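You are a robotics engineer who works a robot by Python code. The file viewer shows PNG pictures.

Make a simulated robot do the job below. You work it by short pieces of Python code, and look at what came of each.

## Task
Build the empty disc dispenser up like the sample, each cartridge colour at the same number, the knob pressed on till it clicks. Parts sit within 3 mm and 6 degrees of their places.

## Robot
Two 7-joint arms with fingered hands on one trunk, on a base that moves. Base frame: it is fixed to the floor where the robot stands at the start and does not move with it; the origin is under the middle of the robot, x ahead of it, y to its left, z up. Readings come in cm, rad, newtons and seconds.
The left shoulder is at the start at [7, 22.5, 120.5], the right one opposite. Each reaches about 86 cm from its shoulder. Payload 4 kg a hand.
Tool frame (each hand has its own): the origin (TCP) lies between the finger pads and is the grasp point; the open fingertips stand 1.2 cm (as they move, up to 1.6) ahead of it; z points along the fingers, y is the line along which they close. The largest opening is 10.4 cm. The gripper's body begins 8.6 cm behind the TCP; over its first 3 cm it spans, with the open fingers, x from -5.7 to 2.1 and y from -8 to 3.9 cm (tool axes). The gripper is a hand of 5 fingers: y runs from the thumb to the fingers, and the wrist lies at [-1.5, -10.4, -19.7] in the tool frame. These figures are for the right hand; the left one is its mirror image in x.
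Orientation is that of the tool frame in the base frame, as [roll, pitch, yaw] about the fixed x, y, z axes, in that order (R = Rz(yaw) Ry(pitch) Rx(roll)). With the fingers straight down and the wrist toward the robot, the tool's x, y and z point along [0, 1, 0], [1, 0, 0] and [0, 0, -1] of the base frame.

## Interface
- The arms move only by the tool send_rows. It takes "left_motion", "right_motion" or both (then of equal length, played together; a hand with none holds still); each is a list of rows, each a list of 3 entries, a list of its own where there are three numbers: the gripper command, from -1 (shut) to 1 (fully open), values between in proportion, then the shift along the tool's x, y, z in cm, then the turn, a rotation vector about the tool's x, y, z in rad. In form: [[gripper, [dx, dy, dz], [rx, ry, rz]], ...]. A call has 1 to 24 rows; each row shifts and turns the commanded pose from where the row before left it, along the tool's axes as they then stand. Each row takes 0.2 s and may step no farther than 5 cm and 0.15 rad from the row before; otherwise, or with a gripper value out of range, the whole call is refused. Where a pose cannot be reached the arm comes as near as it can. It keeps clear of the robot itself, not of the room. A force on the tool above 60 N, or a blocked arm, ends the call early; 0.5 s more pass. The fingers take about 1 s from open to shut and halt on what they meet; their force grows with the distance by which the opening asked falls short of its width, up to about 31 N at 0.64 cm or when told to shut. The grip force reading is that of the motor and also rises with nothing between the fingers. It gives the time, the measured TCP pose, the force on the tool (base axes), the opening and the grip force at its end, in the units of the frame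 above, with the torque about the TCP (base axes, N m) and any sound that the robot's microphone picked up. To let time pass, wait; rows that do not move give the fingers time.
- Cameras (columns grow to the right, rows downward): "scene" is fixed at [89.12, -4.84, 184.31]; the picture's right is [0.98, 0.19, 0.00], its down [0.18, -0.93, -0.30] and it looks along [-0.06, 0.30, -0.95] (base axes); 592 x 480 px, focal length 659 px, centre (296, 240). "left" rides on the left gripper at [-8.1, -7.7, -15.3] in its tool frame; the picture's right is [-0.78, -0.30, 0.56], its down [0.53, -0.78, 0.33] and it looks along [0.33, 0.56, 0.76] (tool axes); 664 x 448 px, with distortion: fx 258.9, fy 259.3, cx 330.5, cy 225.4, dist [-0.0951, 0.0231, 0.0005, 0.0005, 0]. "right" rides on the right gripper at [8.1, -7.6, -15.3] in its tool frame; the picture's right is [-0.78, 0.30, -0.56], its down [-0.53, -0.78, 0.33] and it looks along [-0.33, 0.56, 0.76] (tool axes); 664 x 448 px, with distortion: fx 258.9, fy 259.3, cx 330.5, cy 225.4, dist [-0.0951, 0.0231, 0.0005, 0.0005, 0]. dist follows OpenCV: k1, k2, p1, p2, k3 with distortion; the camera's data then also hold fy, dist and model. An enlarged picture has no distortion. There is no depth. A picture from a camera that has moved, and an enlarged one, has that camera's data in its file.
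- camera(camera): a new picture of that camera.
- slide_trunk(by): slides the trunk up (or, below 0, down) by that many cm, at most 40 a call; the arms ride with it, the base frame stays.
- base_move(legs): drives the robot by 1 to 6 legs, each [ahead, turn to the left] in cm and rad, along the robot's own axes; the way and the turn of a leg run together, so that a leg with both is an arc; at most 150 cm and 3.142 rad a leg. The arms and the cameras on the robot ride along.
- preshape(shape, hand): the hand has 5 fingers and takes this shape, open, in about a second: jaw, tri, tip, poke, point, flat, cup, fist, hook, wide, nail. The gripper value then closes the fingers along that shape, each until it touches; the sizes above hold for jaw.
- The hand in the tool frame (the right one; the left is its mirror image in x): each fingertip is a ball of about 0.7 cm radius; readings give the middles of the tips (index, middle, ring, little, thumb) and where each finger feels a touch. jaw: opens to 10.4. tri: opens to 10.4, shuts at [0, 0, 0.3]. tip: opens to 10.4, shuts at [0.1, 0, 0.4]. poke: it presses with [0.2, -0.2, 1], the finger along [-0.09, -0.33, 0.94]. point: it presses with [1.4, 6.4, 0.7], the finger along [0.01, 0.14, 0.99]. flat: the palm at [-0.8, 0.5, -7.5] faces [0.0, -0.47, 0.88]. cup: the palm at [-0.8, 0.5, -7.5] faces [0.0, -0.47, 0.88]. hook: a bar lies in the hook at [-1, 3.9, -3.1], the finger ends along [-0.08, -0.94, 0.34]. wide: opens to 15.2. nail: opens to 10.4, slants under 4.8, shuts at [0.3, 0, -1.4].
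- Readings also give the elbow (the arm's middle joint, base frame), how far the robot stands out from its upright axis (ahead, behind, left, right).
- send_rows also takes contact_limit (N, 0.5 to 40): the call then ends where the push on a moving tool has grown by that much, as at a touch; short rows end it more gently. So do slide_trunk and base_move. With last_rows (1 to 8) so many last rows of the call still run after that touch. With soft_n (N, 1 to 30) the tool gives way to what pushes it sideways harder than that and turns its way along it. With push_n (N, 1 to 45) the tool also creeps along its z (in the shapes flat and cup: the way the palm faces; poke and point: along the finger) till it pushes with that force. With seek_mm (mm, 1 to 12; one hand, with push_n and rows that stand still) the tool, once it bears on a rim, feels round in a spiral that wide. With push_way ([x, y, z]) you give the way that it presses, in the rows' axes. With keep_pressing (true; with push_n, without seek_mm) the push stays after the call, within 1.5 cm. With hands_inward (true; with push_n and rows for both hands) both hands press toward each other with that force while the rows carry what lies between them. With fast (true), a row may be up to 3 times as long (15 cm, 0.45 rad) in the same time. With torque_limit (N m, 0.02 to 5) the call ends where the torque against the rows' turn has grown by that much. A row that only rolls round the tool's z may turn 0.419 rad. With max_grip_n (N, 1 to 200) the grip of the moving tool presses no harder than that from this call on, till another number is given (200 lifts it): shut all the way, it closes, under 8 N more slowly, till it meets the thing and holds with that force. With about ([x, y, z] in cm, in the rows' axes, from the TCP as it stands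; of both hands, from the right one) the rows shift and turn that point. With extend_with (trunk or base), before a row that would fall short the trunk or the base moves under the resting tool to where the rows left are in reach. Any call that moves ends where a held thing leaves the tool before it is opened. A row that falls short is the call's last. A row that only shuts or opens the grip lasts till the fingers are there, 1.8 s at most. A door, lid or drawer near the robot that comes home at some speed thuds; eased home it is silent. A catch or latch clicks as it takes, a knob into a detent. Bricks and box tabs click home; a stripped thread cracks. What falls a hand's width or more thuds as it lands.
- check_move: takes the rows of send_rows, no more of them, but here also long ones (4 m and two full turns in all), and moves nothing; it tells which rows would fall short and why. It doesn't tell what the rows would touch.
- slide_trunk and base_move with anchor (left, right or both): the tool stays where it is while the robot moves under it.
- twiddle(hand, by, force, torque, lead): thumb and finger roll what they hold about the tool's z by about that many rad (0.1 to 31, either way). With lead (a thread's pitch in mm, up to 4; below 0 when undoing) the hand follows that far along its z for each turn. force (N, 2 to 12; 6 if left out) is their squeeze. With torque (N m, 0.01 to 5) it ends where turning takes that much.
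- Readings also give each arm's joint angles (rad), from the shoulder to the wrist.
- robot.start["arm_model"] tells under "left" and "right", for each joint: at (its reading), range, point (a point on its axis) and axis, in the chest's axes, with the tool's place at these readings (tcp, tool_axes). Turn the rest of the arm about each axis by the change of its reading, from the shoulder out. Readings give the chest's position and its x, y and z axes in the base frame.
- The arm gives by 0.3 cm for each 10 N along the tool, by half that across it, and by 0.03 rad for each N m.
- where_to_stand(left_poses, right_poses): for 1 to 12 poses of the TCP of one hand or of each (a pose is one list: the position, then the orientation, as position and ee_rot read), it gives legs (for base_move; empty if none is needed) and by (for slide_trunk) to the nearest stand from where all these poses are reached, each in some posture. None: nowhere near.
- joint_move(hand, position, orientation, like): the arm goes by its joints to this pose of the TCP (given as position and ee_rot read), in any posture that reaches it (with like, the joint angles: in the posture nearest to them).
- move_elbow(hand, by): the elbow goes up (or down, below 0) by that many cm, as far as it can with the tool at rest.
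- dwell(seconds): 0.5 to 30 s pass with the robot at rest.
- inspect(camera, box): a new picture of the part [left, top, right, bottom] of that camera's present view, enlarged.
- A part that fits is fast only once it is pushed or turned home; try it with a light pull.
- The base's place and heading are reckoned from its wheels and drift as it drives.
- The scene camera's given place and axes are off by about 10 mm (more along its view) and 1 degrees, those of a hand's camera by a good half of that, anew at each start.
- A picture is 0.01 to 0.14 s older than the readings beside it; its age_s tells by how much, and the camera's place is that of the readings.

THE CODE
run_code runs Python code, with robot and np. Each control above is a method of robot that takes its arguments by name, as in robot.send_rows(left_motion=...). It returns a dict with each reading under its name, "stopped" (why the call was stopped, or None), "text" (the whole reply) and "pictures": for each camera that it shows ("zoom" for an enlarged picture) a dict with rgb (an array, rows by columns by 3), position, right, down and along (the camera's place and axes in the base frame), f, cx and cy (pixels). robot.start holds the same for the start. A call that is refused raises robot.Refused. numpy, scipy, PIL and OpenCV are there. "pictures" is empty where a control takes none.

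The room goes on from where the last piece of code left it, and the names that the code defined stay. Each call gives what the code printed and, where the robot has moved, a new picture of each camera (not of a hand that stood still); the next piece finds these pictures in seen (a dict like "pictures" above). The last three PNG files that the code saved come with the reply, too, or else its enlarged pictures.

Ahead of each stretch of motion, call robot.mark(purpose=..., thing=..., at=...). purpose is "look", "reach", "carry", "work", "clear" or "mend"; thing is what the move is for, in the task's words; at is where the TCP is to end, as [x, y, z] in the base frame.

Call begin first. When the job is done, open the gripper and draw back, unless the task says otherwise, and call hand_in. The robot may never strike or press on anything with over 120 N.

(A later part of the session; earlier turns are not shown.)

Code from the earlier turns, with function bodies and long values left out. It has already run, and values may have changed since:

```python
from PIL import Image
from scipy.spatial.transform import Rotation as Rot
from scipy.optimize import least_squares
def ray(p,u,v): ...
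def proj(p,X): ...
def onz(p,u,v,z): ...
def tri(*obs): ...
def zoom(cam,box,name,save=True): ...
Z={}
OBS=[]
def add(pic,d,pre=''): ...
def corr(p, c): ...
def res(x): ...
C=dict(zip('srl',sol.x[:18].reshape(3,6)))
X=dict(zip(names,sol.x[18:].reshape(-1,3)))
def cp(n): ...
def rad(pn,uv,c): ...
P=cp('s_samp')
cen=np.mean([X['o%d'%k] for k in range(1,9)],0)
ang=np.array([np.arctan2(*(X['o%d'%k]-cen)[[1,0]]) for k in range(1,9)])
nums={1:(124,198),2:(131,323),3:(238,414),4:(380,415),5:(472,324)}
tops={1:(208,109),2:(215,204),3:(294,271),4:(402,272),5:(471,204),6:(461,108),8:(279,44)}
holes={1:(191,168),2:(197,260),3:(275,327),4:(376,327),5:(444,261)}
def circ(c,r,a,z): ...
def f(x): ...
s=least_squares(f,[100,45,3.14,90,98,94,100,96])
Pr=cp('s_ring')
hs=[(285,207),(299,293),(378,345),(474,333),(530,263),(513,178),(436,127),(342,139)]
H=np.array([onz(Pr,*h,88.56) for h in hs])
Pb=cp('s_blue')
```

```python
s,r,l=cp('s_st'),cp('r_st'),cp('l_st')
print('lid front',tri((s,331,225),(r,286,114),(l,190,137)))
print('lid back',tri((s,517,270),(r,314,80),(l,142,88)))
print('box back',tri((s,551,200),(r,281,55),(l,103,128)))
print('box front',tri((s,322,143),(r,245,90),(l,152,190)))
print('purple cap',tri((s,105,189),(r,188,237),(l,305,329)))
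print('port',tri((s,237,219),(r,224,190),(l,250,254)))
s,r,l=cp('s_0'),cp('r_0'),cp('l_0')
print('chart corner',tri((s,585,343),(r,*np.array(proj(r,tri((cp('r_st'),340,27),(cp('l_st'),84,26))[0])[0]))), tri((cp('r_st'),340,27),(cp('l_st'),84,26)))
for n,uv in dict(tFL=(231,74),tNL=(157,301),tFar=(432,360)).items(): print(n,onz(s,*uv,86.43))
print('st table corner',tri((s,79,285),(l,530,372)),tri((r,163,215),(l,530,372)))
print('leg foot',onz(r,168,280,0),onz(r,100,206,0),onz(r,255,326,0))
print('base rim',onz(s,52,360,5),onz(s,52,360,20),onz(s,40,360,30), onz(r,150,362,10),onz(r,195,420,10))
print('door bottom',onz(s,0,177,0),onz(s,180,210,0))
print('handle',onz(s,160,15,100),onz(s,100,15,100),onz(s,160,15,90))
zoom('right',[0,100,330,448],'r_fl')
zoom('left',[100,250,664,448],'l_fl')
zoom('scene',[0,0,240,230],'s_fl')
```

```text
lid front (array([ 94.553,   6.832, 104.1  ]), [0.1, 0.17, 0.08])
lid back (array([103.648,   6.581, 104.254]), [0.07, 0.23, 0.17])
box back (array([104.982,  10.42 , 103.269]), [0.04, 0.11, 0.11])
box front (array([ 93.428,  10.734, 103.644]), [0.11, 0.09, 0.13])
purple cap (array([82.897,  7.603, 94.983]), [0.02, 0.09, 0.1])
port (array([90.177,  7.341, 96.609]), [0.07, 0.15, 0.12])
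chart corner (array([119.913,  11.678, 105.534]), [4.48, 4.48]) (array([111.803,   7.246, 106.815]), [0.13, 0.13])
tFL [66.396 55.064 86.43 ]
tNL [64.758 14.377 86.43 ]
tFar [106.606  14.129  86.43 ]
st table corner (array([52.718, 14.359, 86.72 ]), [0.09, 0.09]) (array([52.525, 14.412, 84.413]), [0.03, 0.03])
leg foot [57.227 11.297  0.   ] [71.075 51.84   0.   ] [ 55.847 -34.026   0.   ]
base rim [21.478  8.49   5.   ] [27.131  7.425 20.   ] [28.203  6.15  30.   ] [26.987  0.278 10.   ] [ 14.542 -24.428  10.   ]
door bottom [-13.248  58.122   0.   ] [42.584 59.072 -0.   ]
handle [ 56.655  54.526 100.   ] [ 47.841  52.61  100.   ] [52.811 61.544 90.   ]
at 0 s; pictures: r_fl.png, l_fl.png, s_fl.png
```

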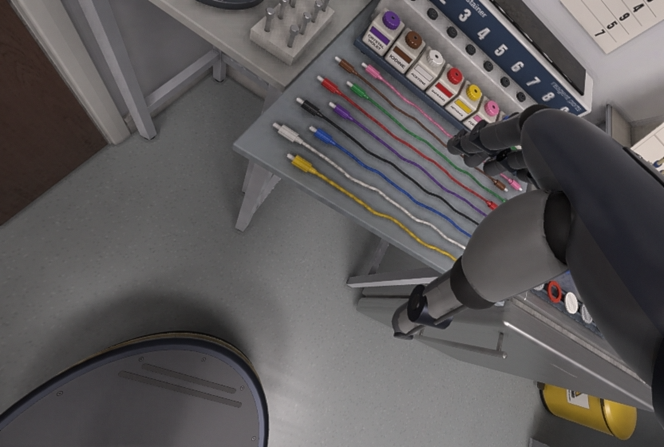

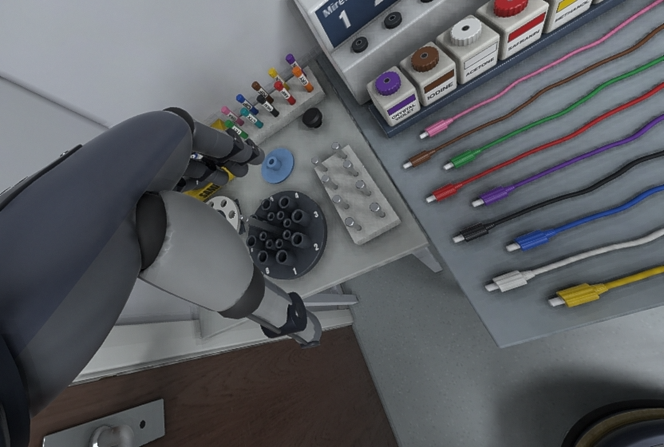

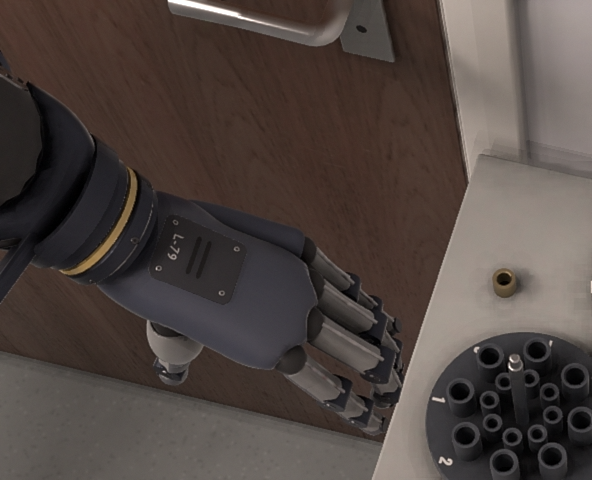

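```python
AM=robot.start['arm_model']['left']
def fk(q,am=AM):
    R=np.eye(3);t=np.zeros(3);pts=[]
    for i in range(7):
        a=np.array(am['axis'][i]);a=a/np.linalg.norm(a);p=np.array(am['point'][i])
        pts.append(R@p+t)
        Ri=Rot.from_rotvec(a*(q[i]-am['at'][i])).as_matrix()
        t=R@(p-Ri@p)+t;R=R@Ri
    return R@np.array(am['tcp'])+t,R@np.array(am['tool_axes']).T,np.array(pts)
R0=np.array([[0,1,0],[1,0,0],[0,0,-1.]]).T
def Rz(a): return Rot.from_rotvec([0,0,a]).as_matrix()
def Ryaw(deg): return Rz(np.radians(deg))@R0
lo_,hi_=np.array(AM['range']).T
def ik(p,R,q0,w=0.05):
    def f(q):
        a,b,_=fk(q);return np.r_[a-p,20*Rot.from_matrix(b.T@R).as_rotvec(),w*(q-q0)]
    s=least_squares(f,np.clip(q0,lo_+.06,hi_-.06),bounds=(lo_+.05,hi_-.05));return s.x,np.linalg.norm(s.fun[:6])
q0=np.array(robot.start['left_joint angles'])
poses=[('ring',[83.6,45.5,88.3],0),('B1',[69.6,17.5,92.5],0),('i1+',[72.7,32.5,95],50),('i1-',[72.7,32.5,95],-50),('i3',[75,30,95],0),('pink',[101.5,32.4,94.3],0),('pinkup',[101.5,32.4,104],0),('purple',[100.9,16.5,94.3],0),('o1',[70.5,32.6,96],0),('bush',[71,43.7,87.5],0),('knob',[75,32.5,105],0)]
for bx,tz in ((26,0),(26,8),(26,14)):
    print('stand',bx,tz)
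    ch=np.array([bx,0,120.5+tz])
    for n,p,yaw in poses:
        q,e=ik(np.array(p)-ch,Ryaw(yaw),q0);print('  ',n,round(e,2),q,fk(q)[2][3]+ch)
def eul(R): return Rot.from_matrix(R).as_euler('xyz').tolist()
print(robot.where_to_stand(left_poses=[list(p)+eul(Ryaw(y)) for n,p,y in poses]))
```

```text
stand 26 0
   ring 0.0 [ 0.717  1.198 -0.837  1.543  1.099 -0.861  0.327] [ 42.799  52.686 111.295]
   B1 0.0 [ 0.711  0.888 -0.954  2.376  0.525 -1.613  1.16 ] [ 48.277  47.06  104.528]
   i1+ 0.0 [ 0.717  0.996 -0.771  2.205  0.568 -1.957  1.631] [ 46.623  49.435 107.057]
   i1- 0.0 [ 0.761  1.389 -0.855  1.94   1.689 -0.944 -0.461] [ 39.06   54.678 116.025]
   i3 0.0 [ 0.802  1.246 -0.901  2.174  0.848 -1.217  0.915] [ 42.467  53.273 113.055]
   pink 0.0 [ 1.172  0.528 -0.837  0.886  0.847 -1.09   0.202] [ 60.463  37.826 110.379]
   pinkup 0.0 [ 1.324  0.532 -0.815  0.908  0.868 -1.266  0.192] [ 61.611  37.978 114.72 ]
   purple 0.0 [ 1.183  0.326 -0.953  1.005  0.672 -1.186  0.545] [ 62.848  31.518 109.577]
   o1 0.0 [ 0.91   1.477 -1.064  2.3    0.908 -1.079  0.964] [ 37.394  55.183 118.307]
   bush 0.0 [ 0.848  1.592 -1.302  1.995  0.919 -0.609  0.756] [ 34.248  55.526 120.099]
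   knob 0.0 [ 0.991  1.298 -0.768  2.155  1.124 -1.387  0.774] [ 42.317  53.9   116.11 ]
stand 26 8
   ring 0.0 [ 0.612  1.101 -0.859  1.411  1.028 -0.708  0.307] [ 43.42   51.226 115.924]
   B1 0.0 [ 0.556  0.882 -1.047  2.258  0.316 -1.422  1.182] [ 45.612  46.874 110.097]
   i1+ 0.0 [ 0.568  0.977 -0.851  2.119  0.41  -1.783  1.688] [ 44.683  49.011 112.611]
   i1- 0.0 [ 0.578  1.315 -0.859  1.863  1.604 -0.801 -0.538] [ 39.439  54.034 121.001]
   i3 0.0 [ 0.646  1.197 -0.969  2.09   0.647 -1.064  0.974] [ 42.06   52.609 118.336]
   pink 0.0 [ 1.084  0.476 -0.854  0.758  0.842 -0.918  0.162] [ 60.13   36.269 115.618]
   pinkup 0.0 [ 1.195  0.533 -0.832  0.899  0.851 -1.123  0.204] [ 60.621  37.975 119.059]
   purple 0.0 [ 1.088  0.289 -0.982  0.894  0.626 -1.019  0.547] [ 61.938  30.291 114.591]
   o1 0.0 [ 0.72   1.409 -1.13   2.219  0.646 -0.943  1.075] [ 38.302  54.771 123.735]
   bush 0.0 [ 0.617  1.462 -1.251  1.856  0.655 -0.488  0.939] [ 36.657  55.092 124.414]
   knob 0.0 [ 0.866  1.329 -0.918  2.157  0.948 -1.173  0.854] [ 40.962  54.151 123.312]
stand 26 14
   ring 0.0 [ 0.556  0.999 -0.862  1.264  1.003 -0.602  0.246] [ 44.182  49.419 118.938]
   B1 0.0 [ 0.459  0.848 -1.089  2.13   0.186 -1.284  1.201] [ 44.064  46.08  114.168]
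   i1+ 0.0 [ 0.477  0.935 -0.899  2.014  0.298 -1.657  1.722] [ 43.66   48.119 116.559]
   i1- 0.0 [ 0.417  1.21  -0.784  1.764  1.538 -0.75  -0.617] [ 39.525  52.868 123.219]
   i3 0.0 [ 0.524  1.125 -0.978  1.986  0.509 -0.965  0.998] [ 41.816  51.555 121.461]
   pink 0.0 [ 1.052  0.391 -0.849  0.557  0.867 -0.764  0.063] [ 60.626  33.669 120.231]
   pinkup 0.0 [ 1.12   0.506 -0.847  0.832  0.841 -1.001  0.188] [ 60.186  37.184 122.801]
   purple 0.0 [ 1.039  0.227 -1.     0.733  0.607 -0.866  0.523] [ 61.567  28.287 118.943]
   o1 0.0 [ 0.558  1.324 -1.115  2.115  0.474 -0.865  1.135] [ 38.917  54.054 126.662]
   bush 0.0 [ 0.378  1.329 -1.08   1.713  0.521 -0.433  0.975] [ 37.408  54.107 125.914]
   knob 0.0 [ 0.751  1.302 -0.983  2.113  0.795 -1.05   0.913] [ 40.865  53.866 127.689]
{'stopped': None, 'text': 'legs: [[0.0, -0.244], [30.92, 0.0], [0.0, -0.279]]\nby: 10.0', 'legs': [[0.0, -0.244], [30.92, 0.0], [0.0, -0.279]], 'by': 10.0, 'pictures': {}}
at 0 s; pictures: scene
```

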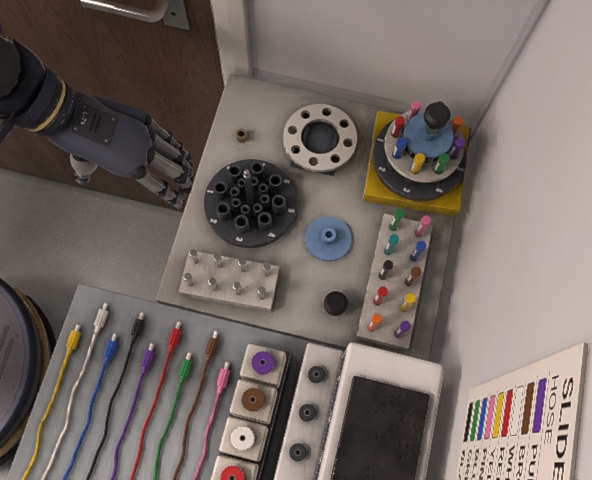

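```python
def stand(d,a):
    if abs(a)<1e-6: return np.array([d,0.]),0.
    r=d/a; return np.array([r*np.sin(a),r*(1-np.cos(a))]),a
poses=[('ringup',[83.6,45.5,102],0),('ring',[83.6,45.5,88.3],0),('B1',[69.6,17.5,92.5],0),('B1+',[69.6,17.5,92.5],45),('B1-',[69.6,17.5,92.5],-45),('i1+',[72.7,32.5,95],50),('i1-',[72.7,32.5,95],-50),('i3',[75,30,95],0),('pink',[101.5,32.4,94.3],0),('pinkup',[101.5,32.4,104],0),('purple',[100.9,16.5,94.3],0),('o1',[70.5,32.6,96],0),('bush',[71,43.7,87.5],0),('knob',[75,32.5,105],0)]
qmid=(lo_+hi_)/2
for d,a,tz in ((22,-0.4,0),(22,-0.4,8),(22,-0.6,8),(25,-0.4,12)):
    xy,h=stand(d,a);ch=np.r_[xy,120.5+tz];Rb=Rz(h)
    print('stand',d,a,tz,xy,'shoulder',ch+Rb@[7,22.5,0])
    for n,p,yaw in poses:
        q,e=ik(Rb.T@(np.array(p)-ch),Rb.T@Ryaw(yaw),q0);print('  %7s'%n,round(e,2),q,Rb@fk(q)[2][3]+ch)
```

```text
stand 22 -0.4 0 [21.418 -4.342] shoulder [ 36.627  13.656 120.5  ]
   ringup 0.0 [ 0.255  0.874  0.902  1.504  0.659 -1.744 -0.343] [ 52.597  35.47  101.496]
     ring 0.0 [ 1.17   1.767 -1.677  1.427  1.712 -0.445  0.032] [ 45.494  45.463 122.057]
       B1 0.4 [ 0.835  1.76  -1.276  2.463  0.622 -1.039  1.48 ] [ 46.777  44.937 123.84 ]
      B1+ 0.0 [ 0.76   1.409 -1.071  2.433  0.731 -1.839  2.148] [ 54.292  41.233 116.065]
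      B1- 0.0 [ 1.073  1.871 -1.49   2.276  1.35  -0.533  0.103] [ 42.824  45.894 124.401]
      i1+ 0.0 [ 1.142  1.851 -1.437  2.254  0.833 -1.414  1.846] [ 43.236  45.884 123.749]
      i1- 0.0 [ 1.705  2.031 -1.822  1.852  1.928 -0.968 -0.804] [ 36.72   46.643 118.287]
       i3 0.0 [ 1.224  1.976 -1.538  2.162  1.014 -0.767  0.879] [ 39.067  46.4   124.362]
     pink 0.0 [ 0.897  1.115 -0.637  0.972  1.09  -1.018  0.123] [ 60.095  35.324 112.034]
   pinkup 0.0 [ 1.11   1.129 -0.632  0.993  1.046 -1.235  0.101] [ 61.214  35.088 115.199]
   purple 0.0 [ 0.953  0.963 -0.75   1.24   0.831 -1.158  0.547] [ 62.623  31.23  110.151]
       o1 0.0 [ 1.339  2.159 -1.626  2.242  1.093 -0.755  0.717] [ 32.783  46.285 124.225]
     bush 0.0 [ 0.337  2.061 -1.421  1.848  1.892  0.122  0.103] [ 44.354  43.    133.625]
     knob 0.0 [ 1.468  2.042 -1.366  2.12   1.346 -1.078  0.557] [ 36.306  46.67  122.267]
stand 22 -0.4 8 [21.418 -4.342] shoulder [ 36.627  13.656 128.5  ]
   ringup 0.0 [ 1.302  1.834 -1.604  1.482  1.636 -0.642  0.053] [ 43.298  45.989 130.207]
     ring 0.0 [ 0.869  1.619 -1.644  1.29   2.01  -0.202 -0.17 ] [ 49.677  44.022 128.132]
       B1 0.0 [ 0.745  1.617 -1.465  2.353  0.285 -0.998  1.685] [ 49.917  43.919 128.303]
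      B1+ 0.0 [ 0.535  1.317 -1.098  2.31   0.506 -1.724  2.204] [ 54.298  40.368 120.354]
      B1- 0.0 [ 0.808  1.733 -1.505  2.166  0.932 -0.318  0.422] [ 47.255  44.862 130.93 ]
      i1+ 0.0 [ 0.938  1.741 -1.517  2.166  0.648 -1.268  2.049] [ 46.783  45.034 130.727]
      i1- 0.0 [ 1.759  1.98  -2.109  1.775  1.957 -0.761 -0.938] [ 38.389  46.517 125.339]
       i3 0.0 [ 1.083  1.858 -1.683  2.079  0.662 -0.591  1.199] [ 42.996  45.927 131.8  ]
     pink 0.0 [ 0.788  1.034 -0.628  0.857  1.096 -0.855  0.076] [ 60.147  33.846 117.054]
   pinkup 0.0 [ 0.928  1.124 -0.636  0.985  1.087 -1.055  0.124] [ 60.193  35.434 120.607]
   purple 0.0 [ 0.845  0.913 -0.78   1.147  0.788 -0.986  0.57 ] [ 61.987  30.334 115.444]
       o1 0.0 [ 1.236  2.036 -1.838  2.163  0.702 -0.553  1.055] [ 36.903  46.499 132.3  ]
     bush 0.0 [ 0.344  1.846 -1.509  1.713  2.087  0.223 -0.137] [ 47.095  44.289 135.195]
     knob 0.0 [ 1.298  2.03  -1.532  2.121  1.153 -0.79   0.705] [ 37.096  46.524 132.049]
stand 22 -0.6 8 [20.704 -6.404] shoulder [ 39.185   8.213 128.5  ]
   ringup 0.0 [ 1.849  2.138 -1.831  1.375  1.539 -0.881 -0.182] [ 42.8    40.708 123.591]
     ring 0.0 [ 0.475  1.744 -1.702  1.175  0.766  0.299  1.379] [ 56.101  36.429 131.725]
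       B1 0.0 [ 1.161  1.975 -2.015  2.366  0.166 -0.811  1.729] [ 47.846  39.902 132.223]
      B1+ 0.0 [ 0.796  1.693 -1.576  2.381  0.516 -1.451  2.418] [ 56.577  36.285 129.938]
      B1- 0.0 [ 0.84   2.011 -1.762  2.147  0.827 -0.051  0.519] [ 48.726  38.859 136.431]
      i1+ 0.0 [ 1.276  2.089 -1.919  2.155  0.609 -1.123  1.955] [ 44.104  40.708 132.123]
      i1- 0.0 [ 2.109  2.409 -2.01   1.686  1.713 -1.181 -1.017] [ 36.227  38.606 115.821]
       i3 0.0 [ 1.372  2.202 -1.973  2.033  0.827 -0.493  0.9  ] [ 40.129  41.147 131.3  ]
     pink 0.0 [ 0.507  1.389 -0.761  0.873  1.6   -0.635  0.01 ] [ 61.328  32.081 122.822]
   pinkup 0.0 [ 0.295  1.164  0.308  0.999  0.928 -1.182 -0.069] [ 60.919  30.35  117.111]
   purple 0.0 [ 0.698  1.317 -0.911  1.253  1.036 -0.78   0.694] [ 62.954  30.168 121.781]
       o1 0.0 [ 1.389  2.379 -1.988  2.089  0.953 -0.457  0.678] [ 34.33   40.759 131.796]
     bush 0.0 [ 1.186  2.092 -2.258  1.588  0.969  0.118  0.798] [ 43.826  40.642 132.987]
     knob 0.0 [ 1.578  2.373 -1.698  2.061  1.277 -0.854  0.389] [ 34.472  40.942 128.085]
stand 25 -0.4 12 [24.339 -4.934] shoulder [ 39.548  13.064 132.5  ]
   ringup 0.0 [ 1.328  1.877 -1.761  1.529  1.64  -0.509  0.044] [ 44.695  45.682 134.081]
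     ring 0.01 [ 1.195  1.595 -2.12   1.283  2.672 -0.08  -0.798] [ 52.816  43.309 131.202]
       B1 0.0 [ 0.607  1.576 -1.517  2.335  0.062 -0.997  1.85 ] [ 53.426  43.027 131.059]
      B1+ 0.0 [ 0.418  1.297 -1.156  2.305  0.377 -1.68   2.297] [ 56.381  39.895 123.071]
      B1- 0.0 [ 0.857  1.703 -1.721  2.158  0.422 -0.25   0.85 ] [ 50.515  44.217 133.851]
      i1+ 0.0 [ 0.852  1.727 -1.614  2.175  0.507 -1.201  2.201] [ 50.097  44.326 134.523]
      i1- 0.0 [ 1.976  2.109 -2.308  1.78   1.833 -0.798 -0.979] [ 38.11   45.255 125.105]
       i3 0.0 [ 1.121  1.852 -1.88   2.082  0.38  -0.533  1.43 ] [ 45.752  45.427 135.145]
     pink 0.0 [ 0.631  1.097 -0.656  0.963  1.141 -0.744  0.162] [ 60.7    35.389 120.415]
   pinkup 0.0 [ 0.769  1.235 -0.706  1.125  1.177 -0.917  0.233] [ 60.25   37.668 124.878]
   purple 0.0 [ 0.723  0.963 -0.795  1.241  0.754 -0.913  0.674] [ 62.929  31.693 118.428]
       o1 0.0 [ 1.367  2.063 -2.087  2.156  0.479 -0.503  1.164] [ 38.298  46.05  134.388]
     bush 0.0 [ 0.547  1.772 -1.793  1.668  2.004  0.31  -0.104] [ 49.667  44.304 136.293]
     knob 0.0 [ 1.257  2.08  -1.669  2.167  0.995 -0.651  0.81 ] [ 38.486  45.835 136.757]
at 0 s; pictures: none, as the robot has not moved
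```

```python
def track(path,q,ch_fn):
    out=[]
    for i,(p,R) in enumerate(path):
        ch,Rb=ch_fn(i)
        q,e=ik(Rb.T@(np.array(p)-ch),Rb.T@R,q,w=0.02);out.append((q,e,Rb@fk(q)[2][3]+ch))
    return out
for tz in (0,5):
    N=8
    def chf(i):
        xy,h=stand(20*(i+1)/N,-0.35*(i+1)/N);return np.r_[xy,120.5+tz],Rz(h)
    o=track([([64.75,22.38,112.09],R0)]*N,q0,chf)
    for q,e,el in o[1::2]: print(tz,round(e,2),q,el)
    xy,h=stand(20,-0.35);f=lambda i:(np.r_[xy,120.5+tz],Rz(h))
    q=o[-1][0];p0=np.array([64.75,22.38,112.09]);y0=0
    for n,p,yaw in poses:
        path=[(p0+(np.array(p)-p0)*t,Ryaw(y0+(yaw-y0)*t)) for t in np.linspace(0,1,6)[1:]]
        o=track(path,q,f);q=o[-1][0];p0=np.array(p);y0=yaw
        print('  %7s'%n,round(max(a[1] for a in o),2),q,o[-1][2])
```

```text
0 0.0 [ 1.213  0.841 -0.709  1.839  0.949 -1.753  0.736] [ 37.961  43.274 113.88 ]
0 0.0 [ 1.093  1.094 -0.586  2.09   1.08  -1.78   0.857] [ 40.621  45.799 114.574]
0 0.0 [ 0.971  1.49  -0.503  2.302  1.294 -1.612  0.983] [ 39.759  48.613 119.915]
0 0.15 [ 1.097  1.989 -0.698  2.463  1.508 -1.306  0.974] [ 34.83   47.581 127.447]
   ringup 0.0 [ 1.039  1.752 -1.118  1.452  1.616 -0.867  0.09 ] [ 42.143  47.149 123.376]
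     ring 0.0 [ 0.897  1.647 -1.367  1.374  1.658 -0.479  0.095] [ 45.026  46.383 121.17 ]
       B1 0.0 [ 1.012  1.603 -1.368  2.403  0.653 -1.14   1.413] [ 46.103  45.982 120.377]
      B1+ 0.0 [ 1.045  1.289 -1.319  2.336  0.751 -1.848  2.122] [ 53.75   41.182 115.397]
      B1- 0.0 [ 0.972  1.725 -1.331  2.21   1.335 -0.594  0.144] [ 42.958  46.982 122.672]
      i1+ 0.0 [ 1.14   1.696 -1.379  2.183  0.837 -1.484  1.827] [ 43.464  46.882 121.764]
      i1- 0.0 [ 1.344  1.87  -1.59   1.809  2.051 -0.823 -0.821] [ 37.728  48.06  122.224]
       i3 0.0 [ 1.307  1.825 -1.555  2.106  1.007 -0.852  0.879] [ 39.228  47.85  122.194]
     pink 0.0 [ 1.369  1.046 -1.434  0.8    1.444 -0.832  0.135] [ 60.173  35.003 117.12 ]
   pinkup 0.0 [ 1.563  1.06  -1.418  0.825  1.392 -1.034  0.126] [ 60.179  35.284 120.678]
   purple 0.0 [ 1.419  0.915 -1.518  1.075  1.143 -0.921  0.656] [ 62.593  31.319 117.324]
       o1 0.0 [ 1.349  2.003 -1.595  2.201  1.063 -0.816  0.777] [ 33.397  48.227 123.097]
     bush 0.0 [ 1.258  1.978 -1.822  1.829  1.26  -0.397  0.426] [ 34.282  48.193 123.509]
     knob 0.0 [ 1.372  1.893 -1.284  2.068  1.317 -1.08   0.617] [ 36.956  48.109 122.768]
5 0.0 [ 1.097  0.878 -0.733  1.882  0.9   -1.65   0.766] [ 36.33   44.24  116.741]
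5 0.0 [ 0.96   1.154 -0.623  2.137  1.019 -1.638  0.899] [ 38.471  47.083 118.556]
5 0.0 [ 0.861  1.585 -0.615  2.356  1.195 -1.409  1.052] [ 37.511  49.422 126.296]
5 1.38 [ 0.346  2.516 -0.6    2.463  1.506 -0.472  1.101] [ 33.947  36.796 150.605]
   ringup 0.0 [ 0.37   1.816 -0.79   1.446  1.83  -0.562  0.057] [ 43.936  46.041 132.2  ]
     ring 0.0 [ 0.285  1.569 -0.875  1.296  1.706 -0.36   0.06 ] [ 46.756  45.691 124.328]
       B1 0.0 [ 0.483  1.535 -1.008  2.336  0.475 -1.082  1.503] [ 47.289  45.414 123.466]
      B1+ 0.0 [ 0.561  1.196 -0.944  2.272  0.541 -1.844  2.045] [ 51.913  40.741 114.625]
      B1- 0.0 [ 0.397  1.678 -0.946  2.15   1.141 -0.428  0.289] [ 45.49   46.14  127.727]
      i1+ 0.0 [ 0.658  1.657 -1.085  2.137  0.745 -1.366  1.956] [ 45.264  46.271 126.931]
      i1- 0.0 [-0.277  2.101 -0.733  1.768  0.44   0.469  1.089] [ 49.184  40.705 140.051]
       i3 0.0 [ 0.051  1.919 -0.724  2.062  0.659 -0.49   1.466] [ 45.579  44.495 135.595]
     pink 3.96 [-1.102  2.343  0.016  1.1    2.812 -0.151 -0.186] [ 62.127  30.089 134.15 ]
   pinkup 2.93 [-1.093  2.361  0.112  0.83   2.812 -0.518 -0.228] [ 62.316  29.437 134.612]
   purple 3.79 [-1.102  2.516  0.164  1.272  1.591 -0.204  1.169] [ 63.81   24.638 135.927]
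       o1 0.0 [ 0.147  2.074 -0.962  2.161  0.375 -0.369  1.762] [ 43.115  43.515 139.992]
     bush 0.0 [ 0.473  1.853 -1.423  1.751  0.074 -0.11   1.821] [ 42.049  46.612 132.122]
     knob 0.0 [-0.106  2.422 -0.732  2.077  0.519 -0.087  1.934] [ 45.425  35.282 149.153]
at 0 s; pictures: none, as the robot has not moved
```

```python
ST=dict(robot.start)
def pose(r=None):
    r=r or ST
    return np.array(r['left_position'],float),Rot.from_euler('xyz',r['left_ee_rot']).as_matrix()
GR=[1.0]
def g_of(op,full=10.4): return float(np.clip(2*op/full-1,-1,1))
def rows_for(wps,start=None):
    # wps: list of (pos,R,grip,step)
    p,R=start or pose(); g=GR[0]; rows=[]
    for P_,R_,g_,step in wps:
        P_=np.array(P_,float); R_=R if R_ is None else R_; g_=g if g_ is None else g_
        rv=Rot.from_matrix(R.T@R_).as_rotvec()
        n=max(1,int(np.ceil(max(np.linalg.norm(P_-p)/step,np.linalg.norm(rv)/0.14)-1e-6)))
        p0,Ra,g0=p.copy(),R.copy(),g
        for i in range(1,n+1):
            t=i/n; pn=p0+(P_-p0)*t; Rn=Ra@Rot.from_rotvec(rv*t).as_matrix()
            gi=g_ if g_<=-0.999 else g0+(g_-g0)*t
            rows.append([float(gi),(R.T@(pn-p)).tolist(),Rot.from_matrix(R.T@Rn).as_rotvec().tolist()])
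            p,R=pn,Rn
        g=g_
    return rows
def show(r,extra=()):
    p,R=pose(r)
    print('t',r['time_s'],'stop',r['stopped'],'pos',p,'rpy',np.array(r['left_ee_rot']),'F',r['left_wrist_force'],'T',r['left_wrist_torque'],'open',r['left_opening'],'gf',r['left_finger_force'])
    print('   q',r['left_joint angles'],'elbow',r['left_elbow'],'chest',r['chest position'])
    for k in r:
        if k not in robot.start and k not in('pictures',): print('  ',k,r[k])
def upd(r):
    ST.update(r); show(r); return r
def send(rows,**kw):
    r=robot.send_rows(left_motion=rows,**kw); GR[0]=rows[-1][0]; return upd(r)
def go(wps,**kw): return send(rows_for(wps),**kw)
rows=rows_for([([74,31,108.5],R0,1,3.0)])
print(robot.check_move(left_motion=rows)['text'])
robot.mark(purpose='reach',thing='white guide ring',at=[83.6,45.5,88.3])
r=send(rows);print(r['text'])
```

```text
every row is in reach
left fingertips at the last pose, as now bent (base frame): [[79.7, 30.5, 108.3], [79.8, 32.2, 108.2], [79.9, 33.9, 108.6], [79.6, 35.4, 110.5], [68.0, 31.1, 108.4]]
t 1.5 stop None pos [ 73.95  31.   108.54] rpy [-3.136  0.002  1.57 ] F [-0.7, -1.0, 0.4] T [0.0, 0.0, 0.02] open 10.36 gf 0.1
   q [1.368, 0.546, -0.794, 1.009, 0.864, -1.389, 0.246] elbow [35.86, 38.41, 116.26] chest [0.03, -0.06, 120.51]
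   left joints allow a turn about the tool's z of [0.873, -1.396]
time_s: 1.5
left_position: [73.95, 31.0, 108.54]
left_ee_rot: [-3.136, 0.002, 1.57]
left_wrist_force: [-0.7, -1.0, 0.4]
left_wrist_torque: [0.0, 0.0, 0.02]
left_opening: 10.36
left_finger_force: 0.1
left_shape: jaw
left_fingertips: [[-0.58, 5.78, 0.35], [1.16, 5.79, 0.42], [2.78, 6.0, 0.02], [4.31, 5.7, -1.91], [-0.08, -5.97, 0.22]]
left_joint angles: [1.368, 0.546, -0.794, 1.009, 0.864, -1.389, 0.246]
left_elbow: [35.86, 38.41, 116.26]
right_position: [44.09, -2.05, 115.55]
right_ee_rot: [3.141, 0.001, 1.57]
right_wrist_force: [-0.2, -0.1, 0.6]
right_wrist_torque: [0.0, 0.02, -0.03]
right_opening: 10.36
right_finger_force: 0.1
right_shape: jaw
right_fingertips: [[0.6, 5.85, 0.29], [-1.15, 5.91, 0.44], [-2.71, 5.84, -0.08], [-4.2, 5.76, -1.9], [0.03, -5.94, 0.16]]
right_joint angles: [2.606, 0.297, -2.108, 2.084, 1.723, -1.038, 1.642]
right_elbow: [24.56, -30.52, 147.46]
left joints allow a turn about the tool's z of: [0.873, -1.396]
trunk travel left (down, up): [-70.0, 24.0]
robot x, y, heading: [-0.1, 0.26, 0.002]
stands out: [81.6, 27.0, 46.2, 37.6]
chest position: [0.03, -0.06, 120.51]
chest axes: [[1.0, 0.0, -0.0003], [0.0, 1.0, 0.0], [0.0003, 0.0, 1.0]]
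at 2 s; pictures: scene, left
```

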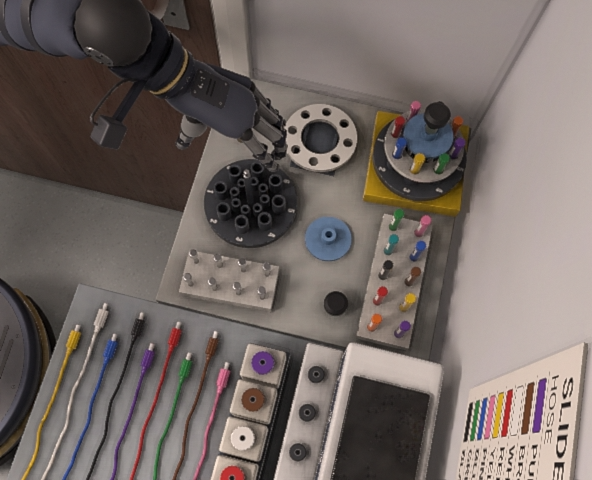

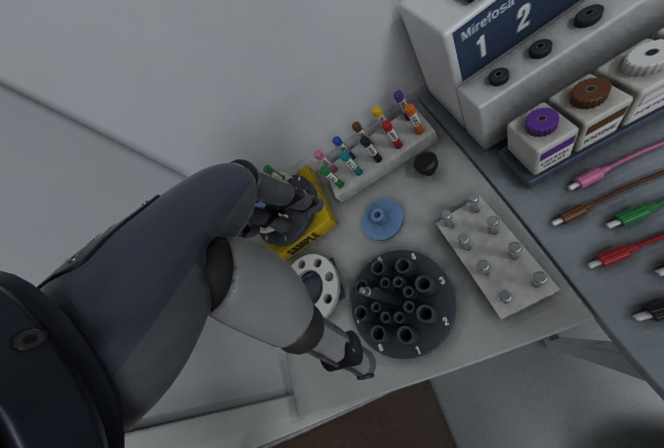

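```python
from scipy import ndimage as ndi
from PIL import ImageDraw
def ring_pts(c,r,n=72,arc=None):
    a=np.linspace(0,2*np.pi,n,endpoint=False)
    return np.array(c)+r*np.stack([np.cos(a),np.sin(a),0*a],1)
def grads(p,sig=1.0):
    key='_g%.1f'%sig
    if key not in p:
        im=np.sqrt(p['rgb'].astype(float))*16
        p[key]=(np.stack([ndi.gaussian_filter(im[...,c],sig,order=(0,1)) for c in range(3)],-1),np.stack([ndi.gaussian_filter(im[...,c],sig,order=(1,0)) for c in range(3)],-1))
    return p[key]
def fitc(raw,p,c,radii,search=8,clip=5.0):
    gx,gy=grads(raw);U=[];N=[]
    for r in radii:
        dz=0
        if isinstance(r,tuple): r,dz=r
        u=proj(p,ring_pts(np.array(c)+[0,0,dz],r));t=np.roll(u,-1,0)-np.roll(u,1,0);t/=np.linalg.norm(t,axis=1)[:,None]
        U.append(u);N.append(np.stack([t[:,1],-t[:,0]],1))
    U=np.concatenate(U);N=np.concatenate(N)
    def score(sh):
        P_=U[None]+sh[:,None]
        co=[P_[...,1].ravel(),P_[...,0].ravel()];s=0
        for k in range(3):
            a=ndi.map_coordinates(gx[...,k],co,order=1).reshape(len(sh),-1);b=ndi.map_coordinates(gy[...,k],co,order=1).reshape(len(sh),-1)
            s=s+(a*N[:,0]+b*N[:,1])**2
        s=np.sqrt(s/3)
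        return (clip*np.tanh(s/clip)).mean(1)
    g=np.arange(-search,search+.1,1.0);sh=np.stack(np.meshgrid(g,g),-1).reshape(-1,2);b=sh[score(sh).argmax()]
    g=np.arange(-1,1.01,.125);sh=b+np.stack(np.meshgrid(g,g),-1).reshape(-1,2);s=score(sh);b=sh[s.argmax()]
    return proj(p,c)[0]+b,b,s.max(),U+b
def draw(raw,sets,name,scale=1):
    im=Image.fromarray(raw['rgb'])
    if scale!=1: im=im.resize((im.width*scale,im.height*scale),Image.BICUBIC)
    d=ImageDraw.Draw(im)
    for U,col in sets:
        for u,v in np.atleast_2d(U): d.point((u*scale,v*scale),fill=col)
    im.save(name+'.png')
def boxfor(cam,pts,pad=8,cor=None):
    p=robot.camera(camera=cam)['pictures'][cam]
    if cor is not None: p=corr(p,cor)
    u=proj(p,np.array(pts));H,W=p['rgb'].shape[:2]
    b=np.r_[u.min(0)-pad,u.max(0)+pad]
    return [int(max(0,b[0])),int(max(0,b[1])),int(min(W,b[2]+1)),int(min(H,b[3]+1))]
RAD={'o':[1.02,0.70],'i':[0.70,0.39],'A':[(0.53,0)],'B':[(0.53,0)],'h':[0.79]}
zoom('left',boxfor('left',[X['o%d'%k] for k in range(1,9)],14,C['l']),'l1_base',False)
zoom('left',boxfor('left',[X[a+str(k)] for k in range(1,5) for a in 'AB'],14,C['l']),'l1_pins',False)
for pn,keys in (('l1_base',[a+str(k) for a in 'oi' for k in range(1,9)]),('l1_pins',[a+str(k) for a in 'AB' for k in range(1,5)]),('s_base',[a+str(k) for a in 'oi' for k in range(1,9)])):
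    sets=[]
    for k in keys:
        uv,b,s,U=fitc(Z[pn],cp(pn),X[k],RAD[k[0]]);sets.append((U,'red'));print(pn,k,b,round(s,2))
    draw(Z[pn],sets,'ov_'+pn)
```

```text
l1_base o1 [-7.25  -1.875] 4.47
l1_base o2 [-7.875 -2.   ] 4.32
l1_base o3 [-6.75  -1.375] 4.41
l1_base o4 [-7.125 -0.5  ] 4.54
l1_base o5 [-7.25   0.875] 4.67
l1_base o6 [-6.25   0.375] 3.95
l1_base o7 [-5.875  0.875] 4.62
l1_base o8 [-5.375 -0.25 ] 4.52
l1_base i1 [-6.875 -0.625] 4.92
l1_base i2 [-7.5   -0.375] 4.91
l1_base i3 [-7.625  0.375] 4.9
l1_base i4 [-7.5  1. ] 4.92
l1_base i5 [-7.5    0.875] 4.94
l1_base i6 [-7.875 -1.   ] 1.64
l1_base i7 [-6.    0.75] 4.94
l1_base i8 [-6.5  0. ] 4.91
l1_pins A1 [-9.    -4.875] 3.85
l1_pins A2 [-8.375 -4.   ] 4.17
l1_pins A3 [-8.625 -2.5  ] 4.2
l1_pins A4 [-8.375 -0.75 ] 4.3
l1_pins B1 [-9. -4.] 3.83
l1_pins B2 [-9.   -2.75] 4.04
l1_pins B3 [-7.75  -2.125] 4.37
l1_pins B4 [-7.5   -1.125] 4.19
s_base o1 [0.    1.375] 4.51
s_base o2 [0.   1.75] 4.62
s_base o3 [-1.  3.] 4.54
s_base o4 [-0.25   2.375] 4.77
s_base o5 [-0.375  1.875] 4.77
s_base o6 [-0.125  2.25 ] 4.77
s_base o7 [-1.     1.625] 4.62
s_base o8 [-1.  2.] 4.46
s_base i1 [-0.375  1.625] 4.97
s_base i2 [-0.375  1.5  ] 4.98
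s_base i3 [-0.5    1.625] 4.98
s_base i4 [-0.75  1.5 ] 4.98
s_base i5 [-0.5   1.25] 4.98
s_base i6 [-0.375  2.375] 4.97
s_base i7 [-0.75   1.875] 4.31
s_base i8 [-0.875  1.75 ] 4.32
at 2 s; pictures: ov_l1_base.png, ov_l1_pins.png, ov_s_base.png
```

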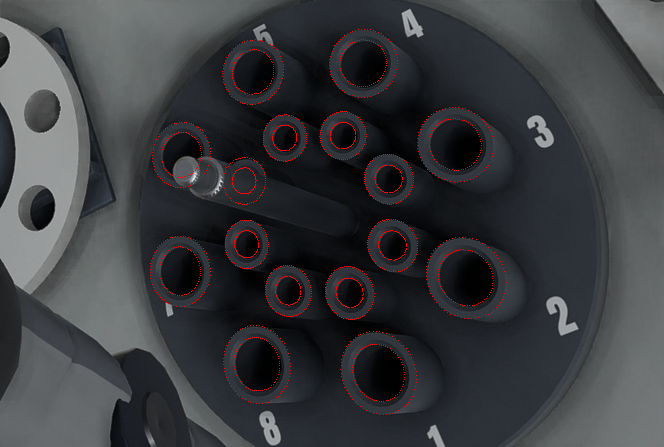

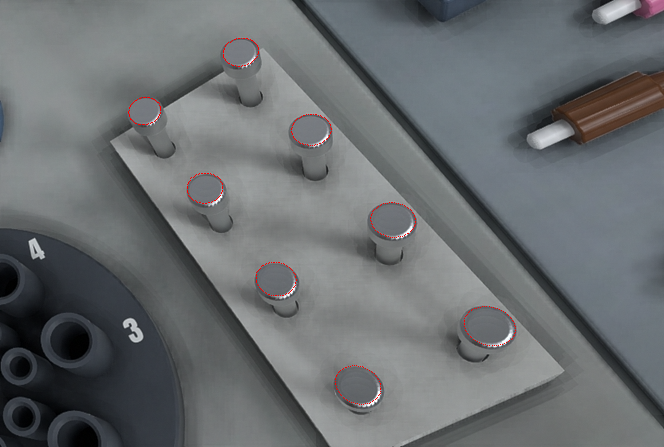

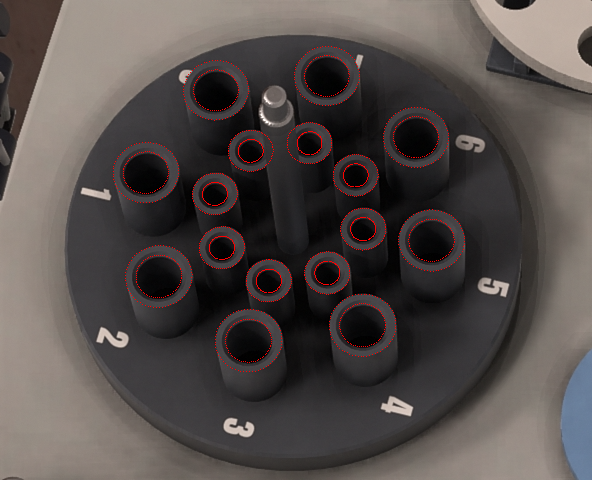

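```python
RAD={'o':[1.02,(0.70,-0.13)],'i':[0.70,(0.39,-0.13)],'A':[0.51],'B':[0.51],'h':[0.79]}
SOCK=[a+str(k) for a in 'oi' for k in range(1,9)];PINS=[a+str(k) for a in 'AB' for k in range(1,5)]
CARTS=['green','pink','teal','blue','black','brown','red','yellow','orange','purple']
def auto(pn,keys,search=12,minq=3.3,cam=None,store=True):
    global OBS
    sets=[];out={}
    for k in keys:
        rad=[0.70] if k in CARTS else RAD[k] if k in RAD else RAD[k[0]]
        p=cam or cp(pn)
        u=proj(p,X[k])[0];H,W=Z[pn]['rgb'].shape[:2]
        if not(10<u[0]<W-10 and 10<u[1]<H-10): continue
        uv,b,s,U=fitc(Z[pn],p,X[k],rad,search)
        if s>minq:
            sets.append((U,'red'));out[k]=(b,round(s,1))
            if store: OBS=[o for o in OBS if not(o[0]==pn and o[1]==k)]+[(pn,k,*uv)]
    draw(Z[pn],sets,'ov_'+pn);print(pn,{k:(np.round(b,1).tolist(),float(s)) for k,(b,s) in out.items()})
for pn in ('s_base','r_base','l_base'): auto(pn,[k for k in SOCK if any(o[0]==pn and o[1]==k for o in OBS)],5)
auto('l1_base',[k for k in SOCK if k not in('o6','i6')])
auto('l1_pins',PINS)
for pn in ('s_pins','l_pins'): auto(pn,PINS,4)
zoom('left',boxfor('left',[X[k] for k in CARTS],14,C['l']),'l1_cart',False)
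auto('l1_cart',CARTS,10,2.5)
robot.mark(purpose='reach',thing='white guide ring',at=[83.6,45.5,88.3])
r=upd(robot.base_move(legs=[[20,-0.35]],anchor='left'));print(r['robot x, y, heading'],r['stands out'])
```

```text
s_base {'o1': ([-0.1, 1.0], 4.6), 'o2': ([-0.1, 1.2], 4.7), 'o3': ([-1.1, 2.4], 4.6), 'o4': ([-0.2, 1.8], 4.8), 'o5': ([-0.2, 1.1], 4.8), 'o6': ([0.0, 1.9], 4.8), 'o7': ([-1.0, 1.2], 4.7), 'o8': ([-1.1, 1.8], 4.5), 'i1': ([-0.5, 1.0], 5.0), 'i2': ([-0.5, 0.8], 5.0), 'i3': ([-0.8, 0.9], 5.0), 'i4': ([-0.8, 0.9], 5.0), 'i5': ([-0.6, 0.5], 5.0), 'i6': ([-0.6, 1.6], 5.0), 'i7': ([-0.2, 1.0], 4.3), 'i8': ([-1.5, 0.9], 4.4)}
r_base {'o1': ([0.5, -0.4], 4.6), 'o2': ([1.4, 0.4], 4.5), 'o3': ([2.4, 1.2], 4.6), 'o4': ([2.2, 1.1], 4.6), 'o5': ([1.1, 0.5], 4.9), 'o7': ([0.5, 0.5], 4.6), 'o8': ([1.1, 0.6], 4.4), 'i1': ([0.6, 0.6], 5.0), 'i2': ([0.2, 0.0], 4.9), 'i3': ([0.5, 0.9], 5.0), 'i4': ([0.4, 0.8], 5.0), 'i5': ([0.5, 0.4], 4.9), 'i7': ([0.5, 0.6], 4.9), 'i8': ([0.4, 0.6], 5.0)}
l_base {'o1': ([-0.4, -0.4], 4.5), 'o2': ([-0.1, -0.8], 4.5), 'o3': ([0.8, -1.0], 4.5), 'o4': ([-0.1, -0.6], 4.7), 'o5': ([-0.9, 0.1], 4.7), 'o7': ([-0.5, 1.1], 4.7), 'o8': ([0.5, 0.5], 4.5), 'i1': ([0.0, 0.2], 5.0), 'i2': ([-0.1, 0.4], 5.0), 'i3': ([-0.2, 0.5], 5.0), 'i4': ([-0.5, 0.8], 5.0), 'i5': ([-1.0, 0.6], 5.0), 'i7': ([-0.2, 0.6], 5.0), 'i8': ([0.0, 0.5], 5.0)}
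l1_base {'o1': ([-8.0, -2.4], 4.6), 'o2': ([-8.6, -2.4], 4.4), 'o3': ([-7.2, -1.9], 4.5), 'o4': ([-8.0, -0.5], 4.6), 'o5': ([-7.8, 0.8], 4.8), 'o7': ([-6.4, 0.8], 4.7), 'o8': ([-5.9, -0.4], 4.6), 'i1': ([-7.8, -0.8], 5.0), 'i2': ([-8.2, -0.8], 5.0), 'i3': ([-8.2, -0.1], 5.0), 'i4': ([-8.1, 0.6], 5.0), 'i5': ([-8.2, 0.6], 5.0), 'i7': ([-6.9, 0.5], 5.0), 'i8': ([-7.2, -0.1], 5.0)}
l1_pins {'A1': ([-12.4, -4.4], 3.8), 'A2': ([-9.2, -4.4], 4.0), 'A3': ([-7.6, -0.1], 4.1), 'A4': ([-8.4, -0.5], 4.3), 'B1': ([-11.9, -6.4], 4.0), 'B2': ([-12.0, -4.5], 4.1), 'B3': ([-9.0, -0.9], 4.4), 'B4': ([-8.9, 0.0], 4.4)}
s_pins {'A1': ([-0.9, -3.2], 4.4), 'A2': ([-0.5, -2.5], 4.2), 'A3': ([-3.1, -0.1], 3.8), 'A4': ([-1.5, -0.6], 3.7), 'B1': ([-1.5, -2.5], 4.6), 'B2': ([-1.0, -3.1], 4.5), 'B3': ([-1.0, -2.2], 4.4), 'B4': ([0.5, -2.9], 4.1)}
l_pins {'A1': ([-2.9, -2.1], 3.9), 'A2': ([-1.6, -3.0], 3.9), 'A3': ([-3.1, -1.4], 3.7), 'A4': ([-3.8, -1.1], 3.3), 'B1': ([-2.8, -2.4], 3.7), 'B2': ([-3.0, -2.4], 3.8), 'B3': ([-3.2, -1.1], 3.6), 'B4': ([-1.1, -0.5], 3.6)}
l1_cart {'green': ([-9.5, 3.9], 4.1), 'pink': ([-9.2, 3.6], 3.8), 'teal': ([-9.1, 3.5], 4.3), 'blue': ([-9.5, 3.6], 4.4), 'black': ([-10.2, 3.4], 4.2), 'brown': ([-9.8, 3.9], 4.4), 'red': ([-11.0, 3.9], 4.3), 'yellow': ([-10.1, 4.0], 4.6), 'orange': ([-11.0, 4.4], 4.3), 'purple': ([-10.8, 4.2], 4.2)}
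t 6.4 stop None pos [ 73.93  31.24 108.57] rpy [ 3.138 -0.003  1.57 ] F [-0.2, 0.0, -0.8] T [0.01, 0.0, 0.03] open 10.36 gf 0.1
   q [0.855, 2.018, -0.817, 2.108, 1.471, -0.962, 0.675] elbow [36.14, 46.73, 130.04] chest [19.7, -3.3, 120.42]
[19.74, -3.34, -0.349] [51.7, 27.0, 59.7, 37.6]
at 6 s; pictures: scene, right, ov_s_pins.png, ov_l_pins.png, ov_l1_cart.png
```

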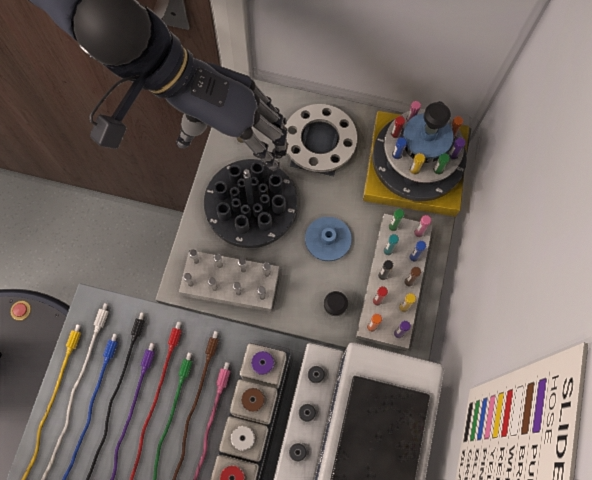

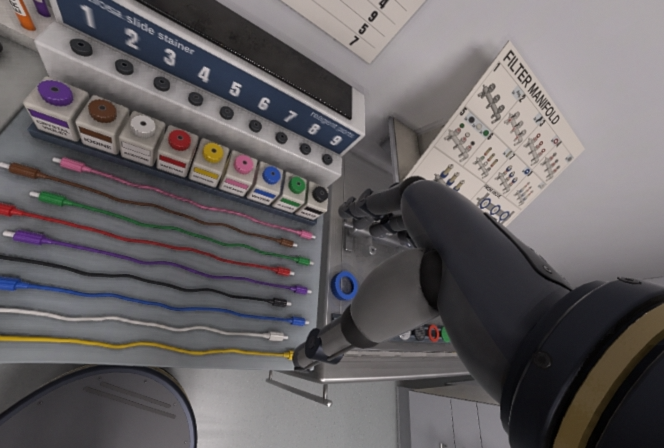

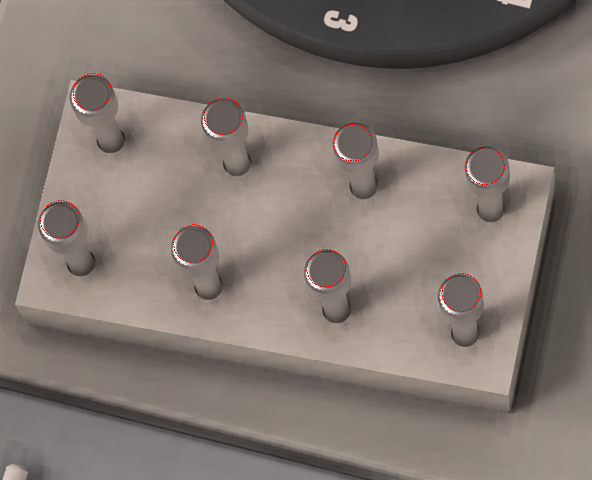

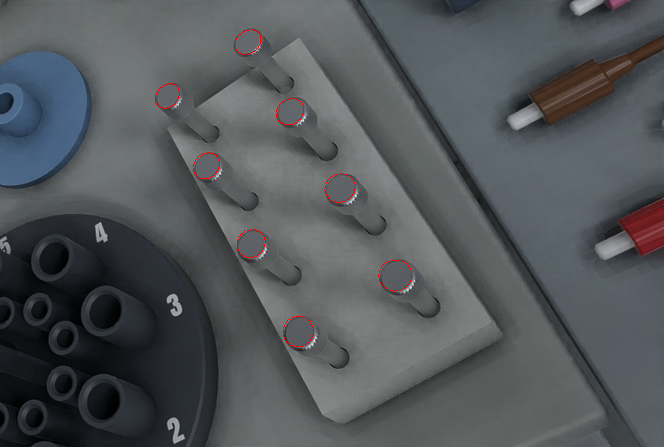

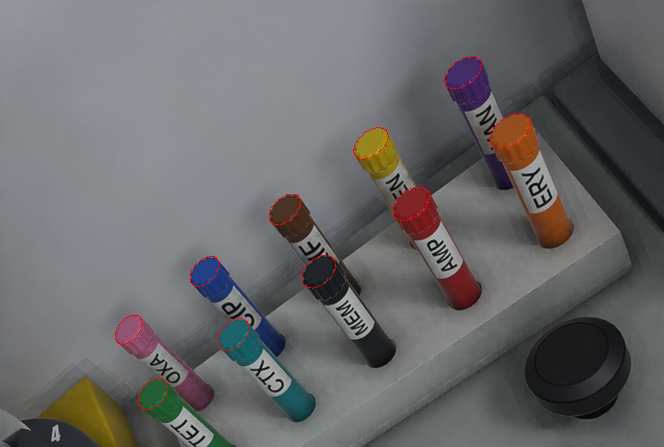

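```python
RAD['A']=RAD['B']=[0.47,(0.59,-0.12)]
for pn in ('s_pins','l_pins','r_pins'): auto(pn,PINS,4,2.8)
auto('l1_pins',PINS,14,2.8)
for pn in ('s_cart','l_cart'): auto(pn,CARTS,4,2.8)
auto('s_ring',['h1','h2','h3'],4)
zoom('left',boxfor('left',[X['o%d'%k] for k in range(1,9)],14,C['l']),'l2_base',False)
zoom('left',boxfor('left',[X[k] for k in PINS],14,C['l']),'l2_pins',False)
zoom('left',boxfor('left',[X[k] for k in CARTS],14,C['l']),'l2_cart',False)
auto('l2_base',[k for k in SOCK if k not in('o6','i6')],24)
auto('l2_pins',PINS,24)
auto('l2_cart',CARTS,20,2.5)
```

```text
s_pins {'A1': ([-1.4, -1.0], 3.7), 'A2': ([-0.9, -0.9], 3.6), 'A3': ([-1.1, -1.2], 3.6), 'A4': ([0.5, -1.6], 3.6), 'B1': ([-1.1, -1.1], 4.1), 'B2': ([-0.4, -1.2], 3.7), 'B3': ([-0.2, -0.1], 3.8), 'B4': ([-0.2, -1.5], 3.6)}
l_pins {'A1': ([-1.4, -1.2], 3.7), 'A2': ([-2.4, -2.2], 3.7), 'A3': ([-2.4, -1.5], 3.6), 'A4': ([-3.0, -2.0], 3.0), 'B1': ([-1.4, -1.9], 3.7), 'B2': ([-1.8, -1.6], 3.7), 'B3': ([-1.5, -1.9], 3.6), 'B4': ([-2.4, -1.8], 3.3)}
r_pins {'A1': ([1.8, -2.9], 3.3), 'A2': ([2.2, -2.6], 3.3), 'A3': ([1.8, -1.8], 2.9), 'A4': ([2.8, -2.9], 3.4), 'B1': ([2.6, -2.1], 3.8), 'B2': ([1.9, -2.9], 3.8), 'B3': ([2.8, -2.0], 3.4)}
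l1_pins {'A1': ([-9.1, -2.6], 3.5), 'A2': ([-8.6, -2.0], 3.6), 'A3': ([-9.0, -1.2], 4.0), 'A4': ([-8.9, -1.0], 3.5), 'B1': ([-11.2, -3.5], 3.7), 'B2': ([-11.0, -2.1], 3.8), 'B3': ([-10.4, -2.1], 4.1), 'B4': ([-9.9, -1.2], 3.9)}
s_cart {'green': ([0.1, -0.2], 4.2), 'pink': ([0.4, -0.4], 4.2), 'teal': ([0.0, 0.1], 4.6), 'blue': ([1.2, -0.1], 4.4), 'black': ([0.6, 0.9], 4.9), 'brown': ([0.0, 0.4], 4.4), 'red': ([0.1, 0.1], 4.7), 'yellow': ([0.4, 0.8], 4.6), 'orange': ([-0.1, 0.6], 4.7), 'purple': ([0.4, 1.1], 4.4)}
l_cart {'green': ([-3.1, 2.0], 4.0), 'pink': ([-3.1, 1.6], 4.0), 'teal': ([-2.4, 1.8], 4.3), 'blue': ([-2.8, 1.2], 4.4), 'black': ([-1.9, 0.6], 4.1), 'brown': ([-2.4, 1.4], 4.4), 'red': ([-2.4, 1.1], 4.3), 'yellow': ([-2.1, 1.4], 4.6), 'orange': ([-1.8, 1.2], 4.4), 'purple': ([-2.2, 1.1], 4.2)}
s_ring {'h1': ([0.1, 0.2], 5.0), 'h2': ([0.0, 0.0], 5.0), 'h3': ([-0.2, 0.0], 5.0)}
l2_base {'o1': ([-6.8, -5.9], 4.6), 'o2': ([-7.2, -5.6], 4.3), 'o3': ([-6.0, -4.8], 4.5), 'o4': ([-6.1, -3.8], 4.7), 'o5': ([-6.2, -2.5], 4.7), 'o7': ([-4.8, -2.5], 4.7), 'o8': ([-4.4, -4.0], 4.6), 'i1': ([-6.2, -4.1], 5.0), 'i2': ([-6.9, -3.9], 4.9), 'i3': ([-6.8, -3.1], 5.0), 'i4': ([-6.6, -2.5], 5.0), 'i5': ([-6.6, -2.5], 5.0), 'i7': ([-5.2, -2.8], 5.0), 'i8': ([-6.0, -3.5], 5.0)}
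l2_pins {'A1': ([-8.0, -4.9], 3.3), 'A2': ([-8.0, -4.9], 3.6), 'A3': ([-7.1, -3.4], 3.8), 'A4': ([-7.6, -3.4], 3.7), 'B1': ([-10.0, -5.5], 3.5), 'B2': ([-9.5, -4.2], 3.8), 'B3': ([-8.5, -4.0], 3.9)}
l2_cart {'green': ([-7.4, 1.5], 4.0), 'pink': ([-6.9, 1.1], 4.0), 'teal': ([-7.0, 1.1], 4.3), 'blue': ([-7.5, 1.2], 4.5), 'black': ([-7.1, 0.1], 4.3), 'brown': ([-7.2, 1.2], 4.3), 'red': ([-8.2, 1.2], 4.3), 'yellow': ([-7.8, 1.4], 4.7), 'orange': ([-8.2, 1.6], 4.3), 'purple': ([-8.1, 1.4], 4.2)}
at 6 s; pictures: ov_l2_base.png, ov_l2_pins.png, ov_l2_cart.png
```

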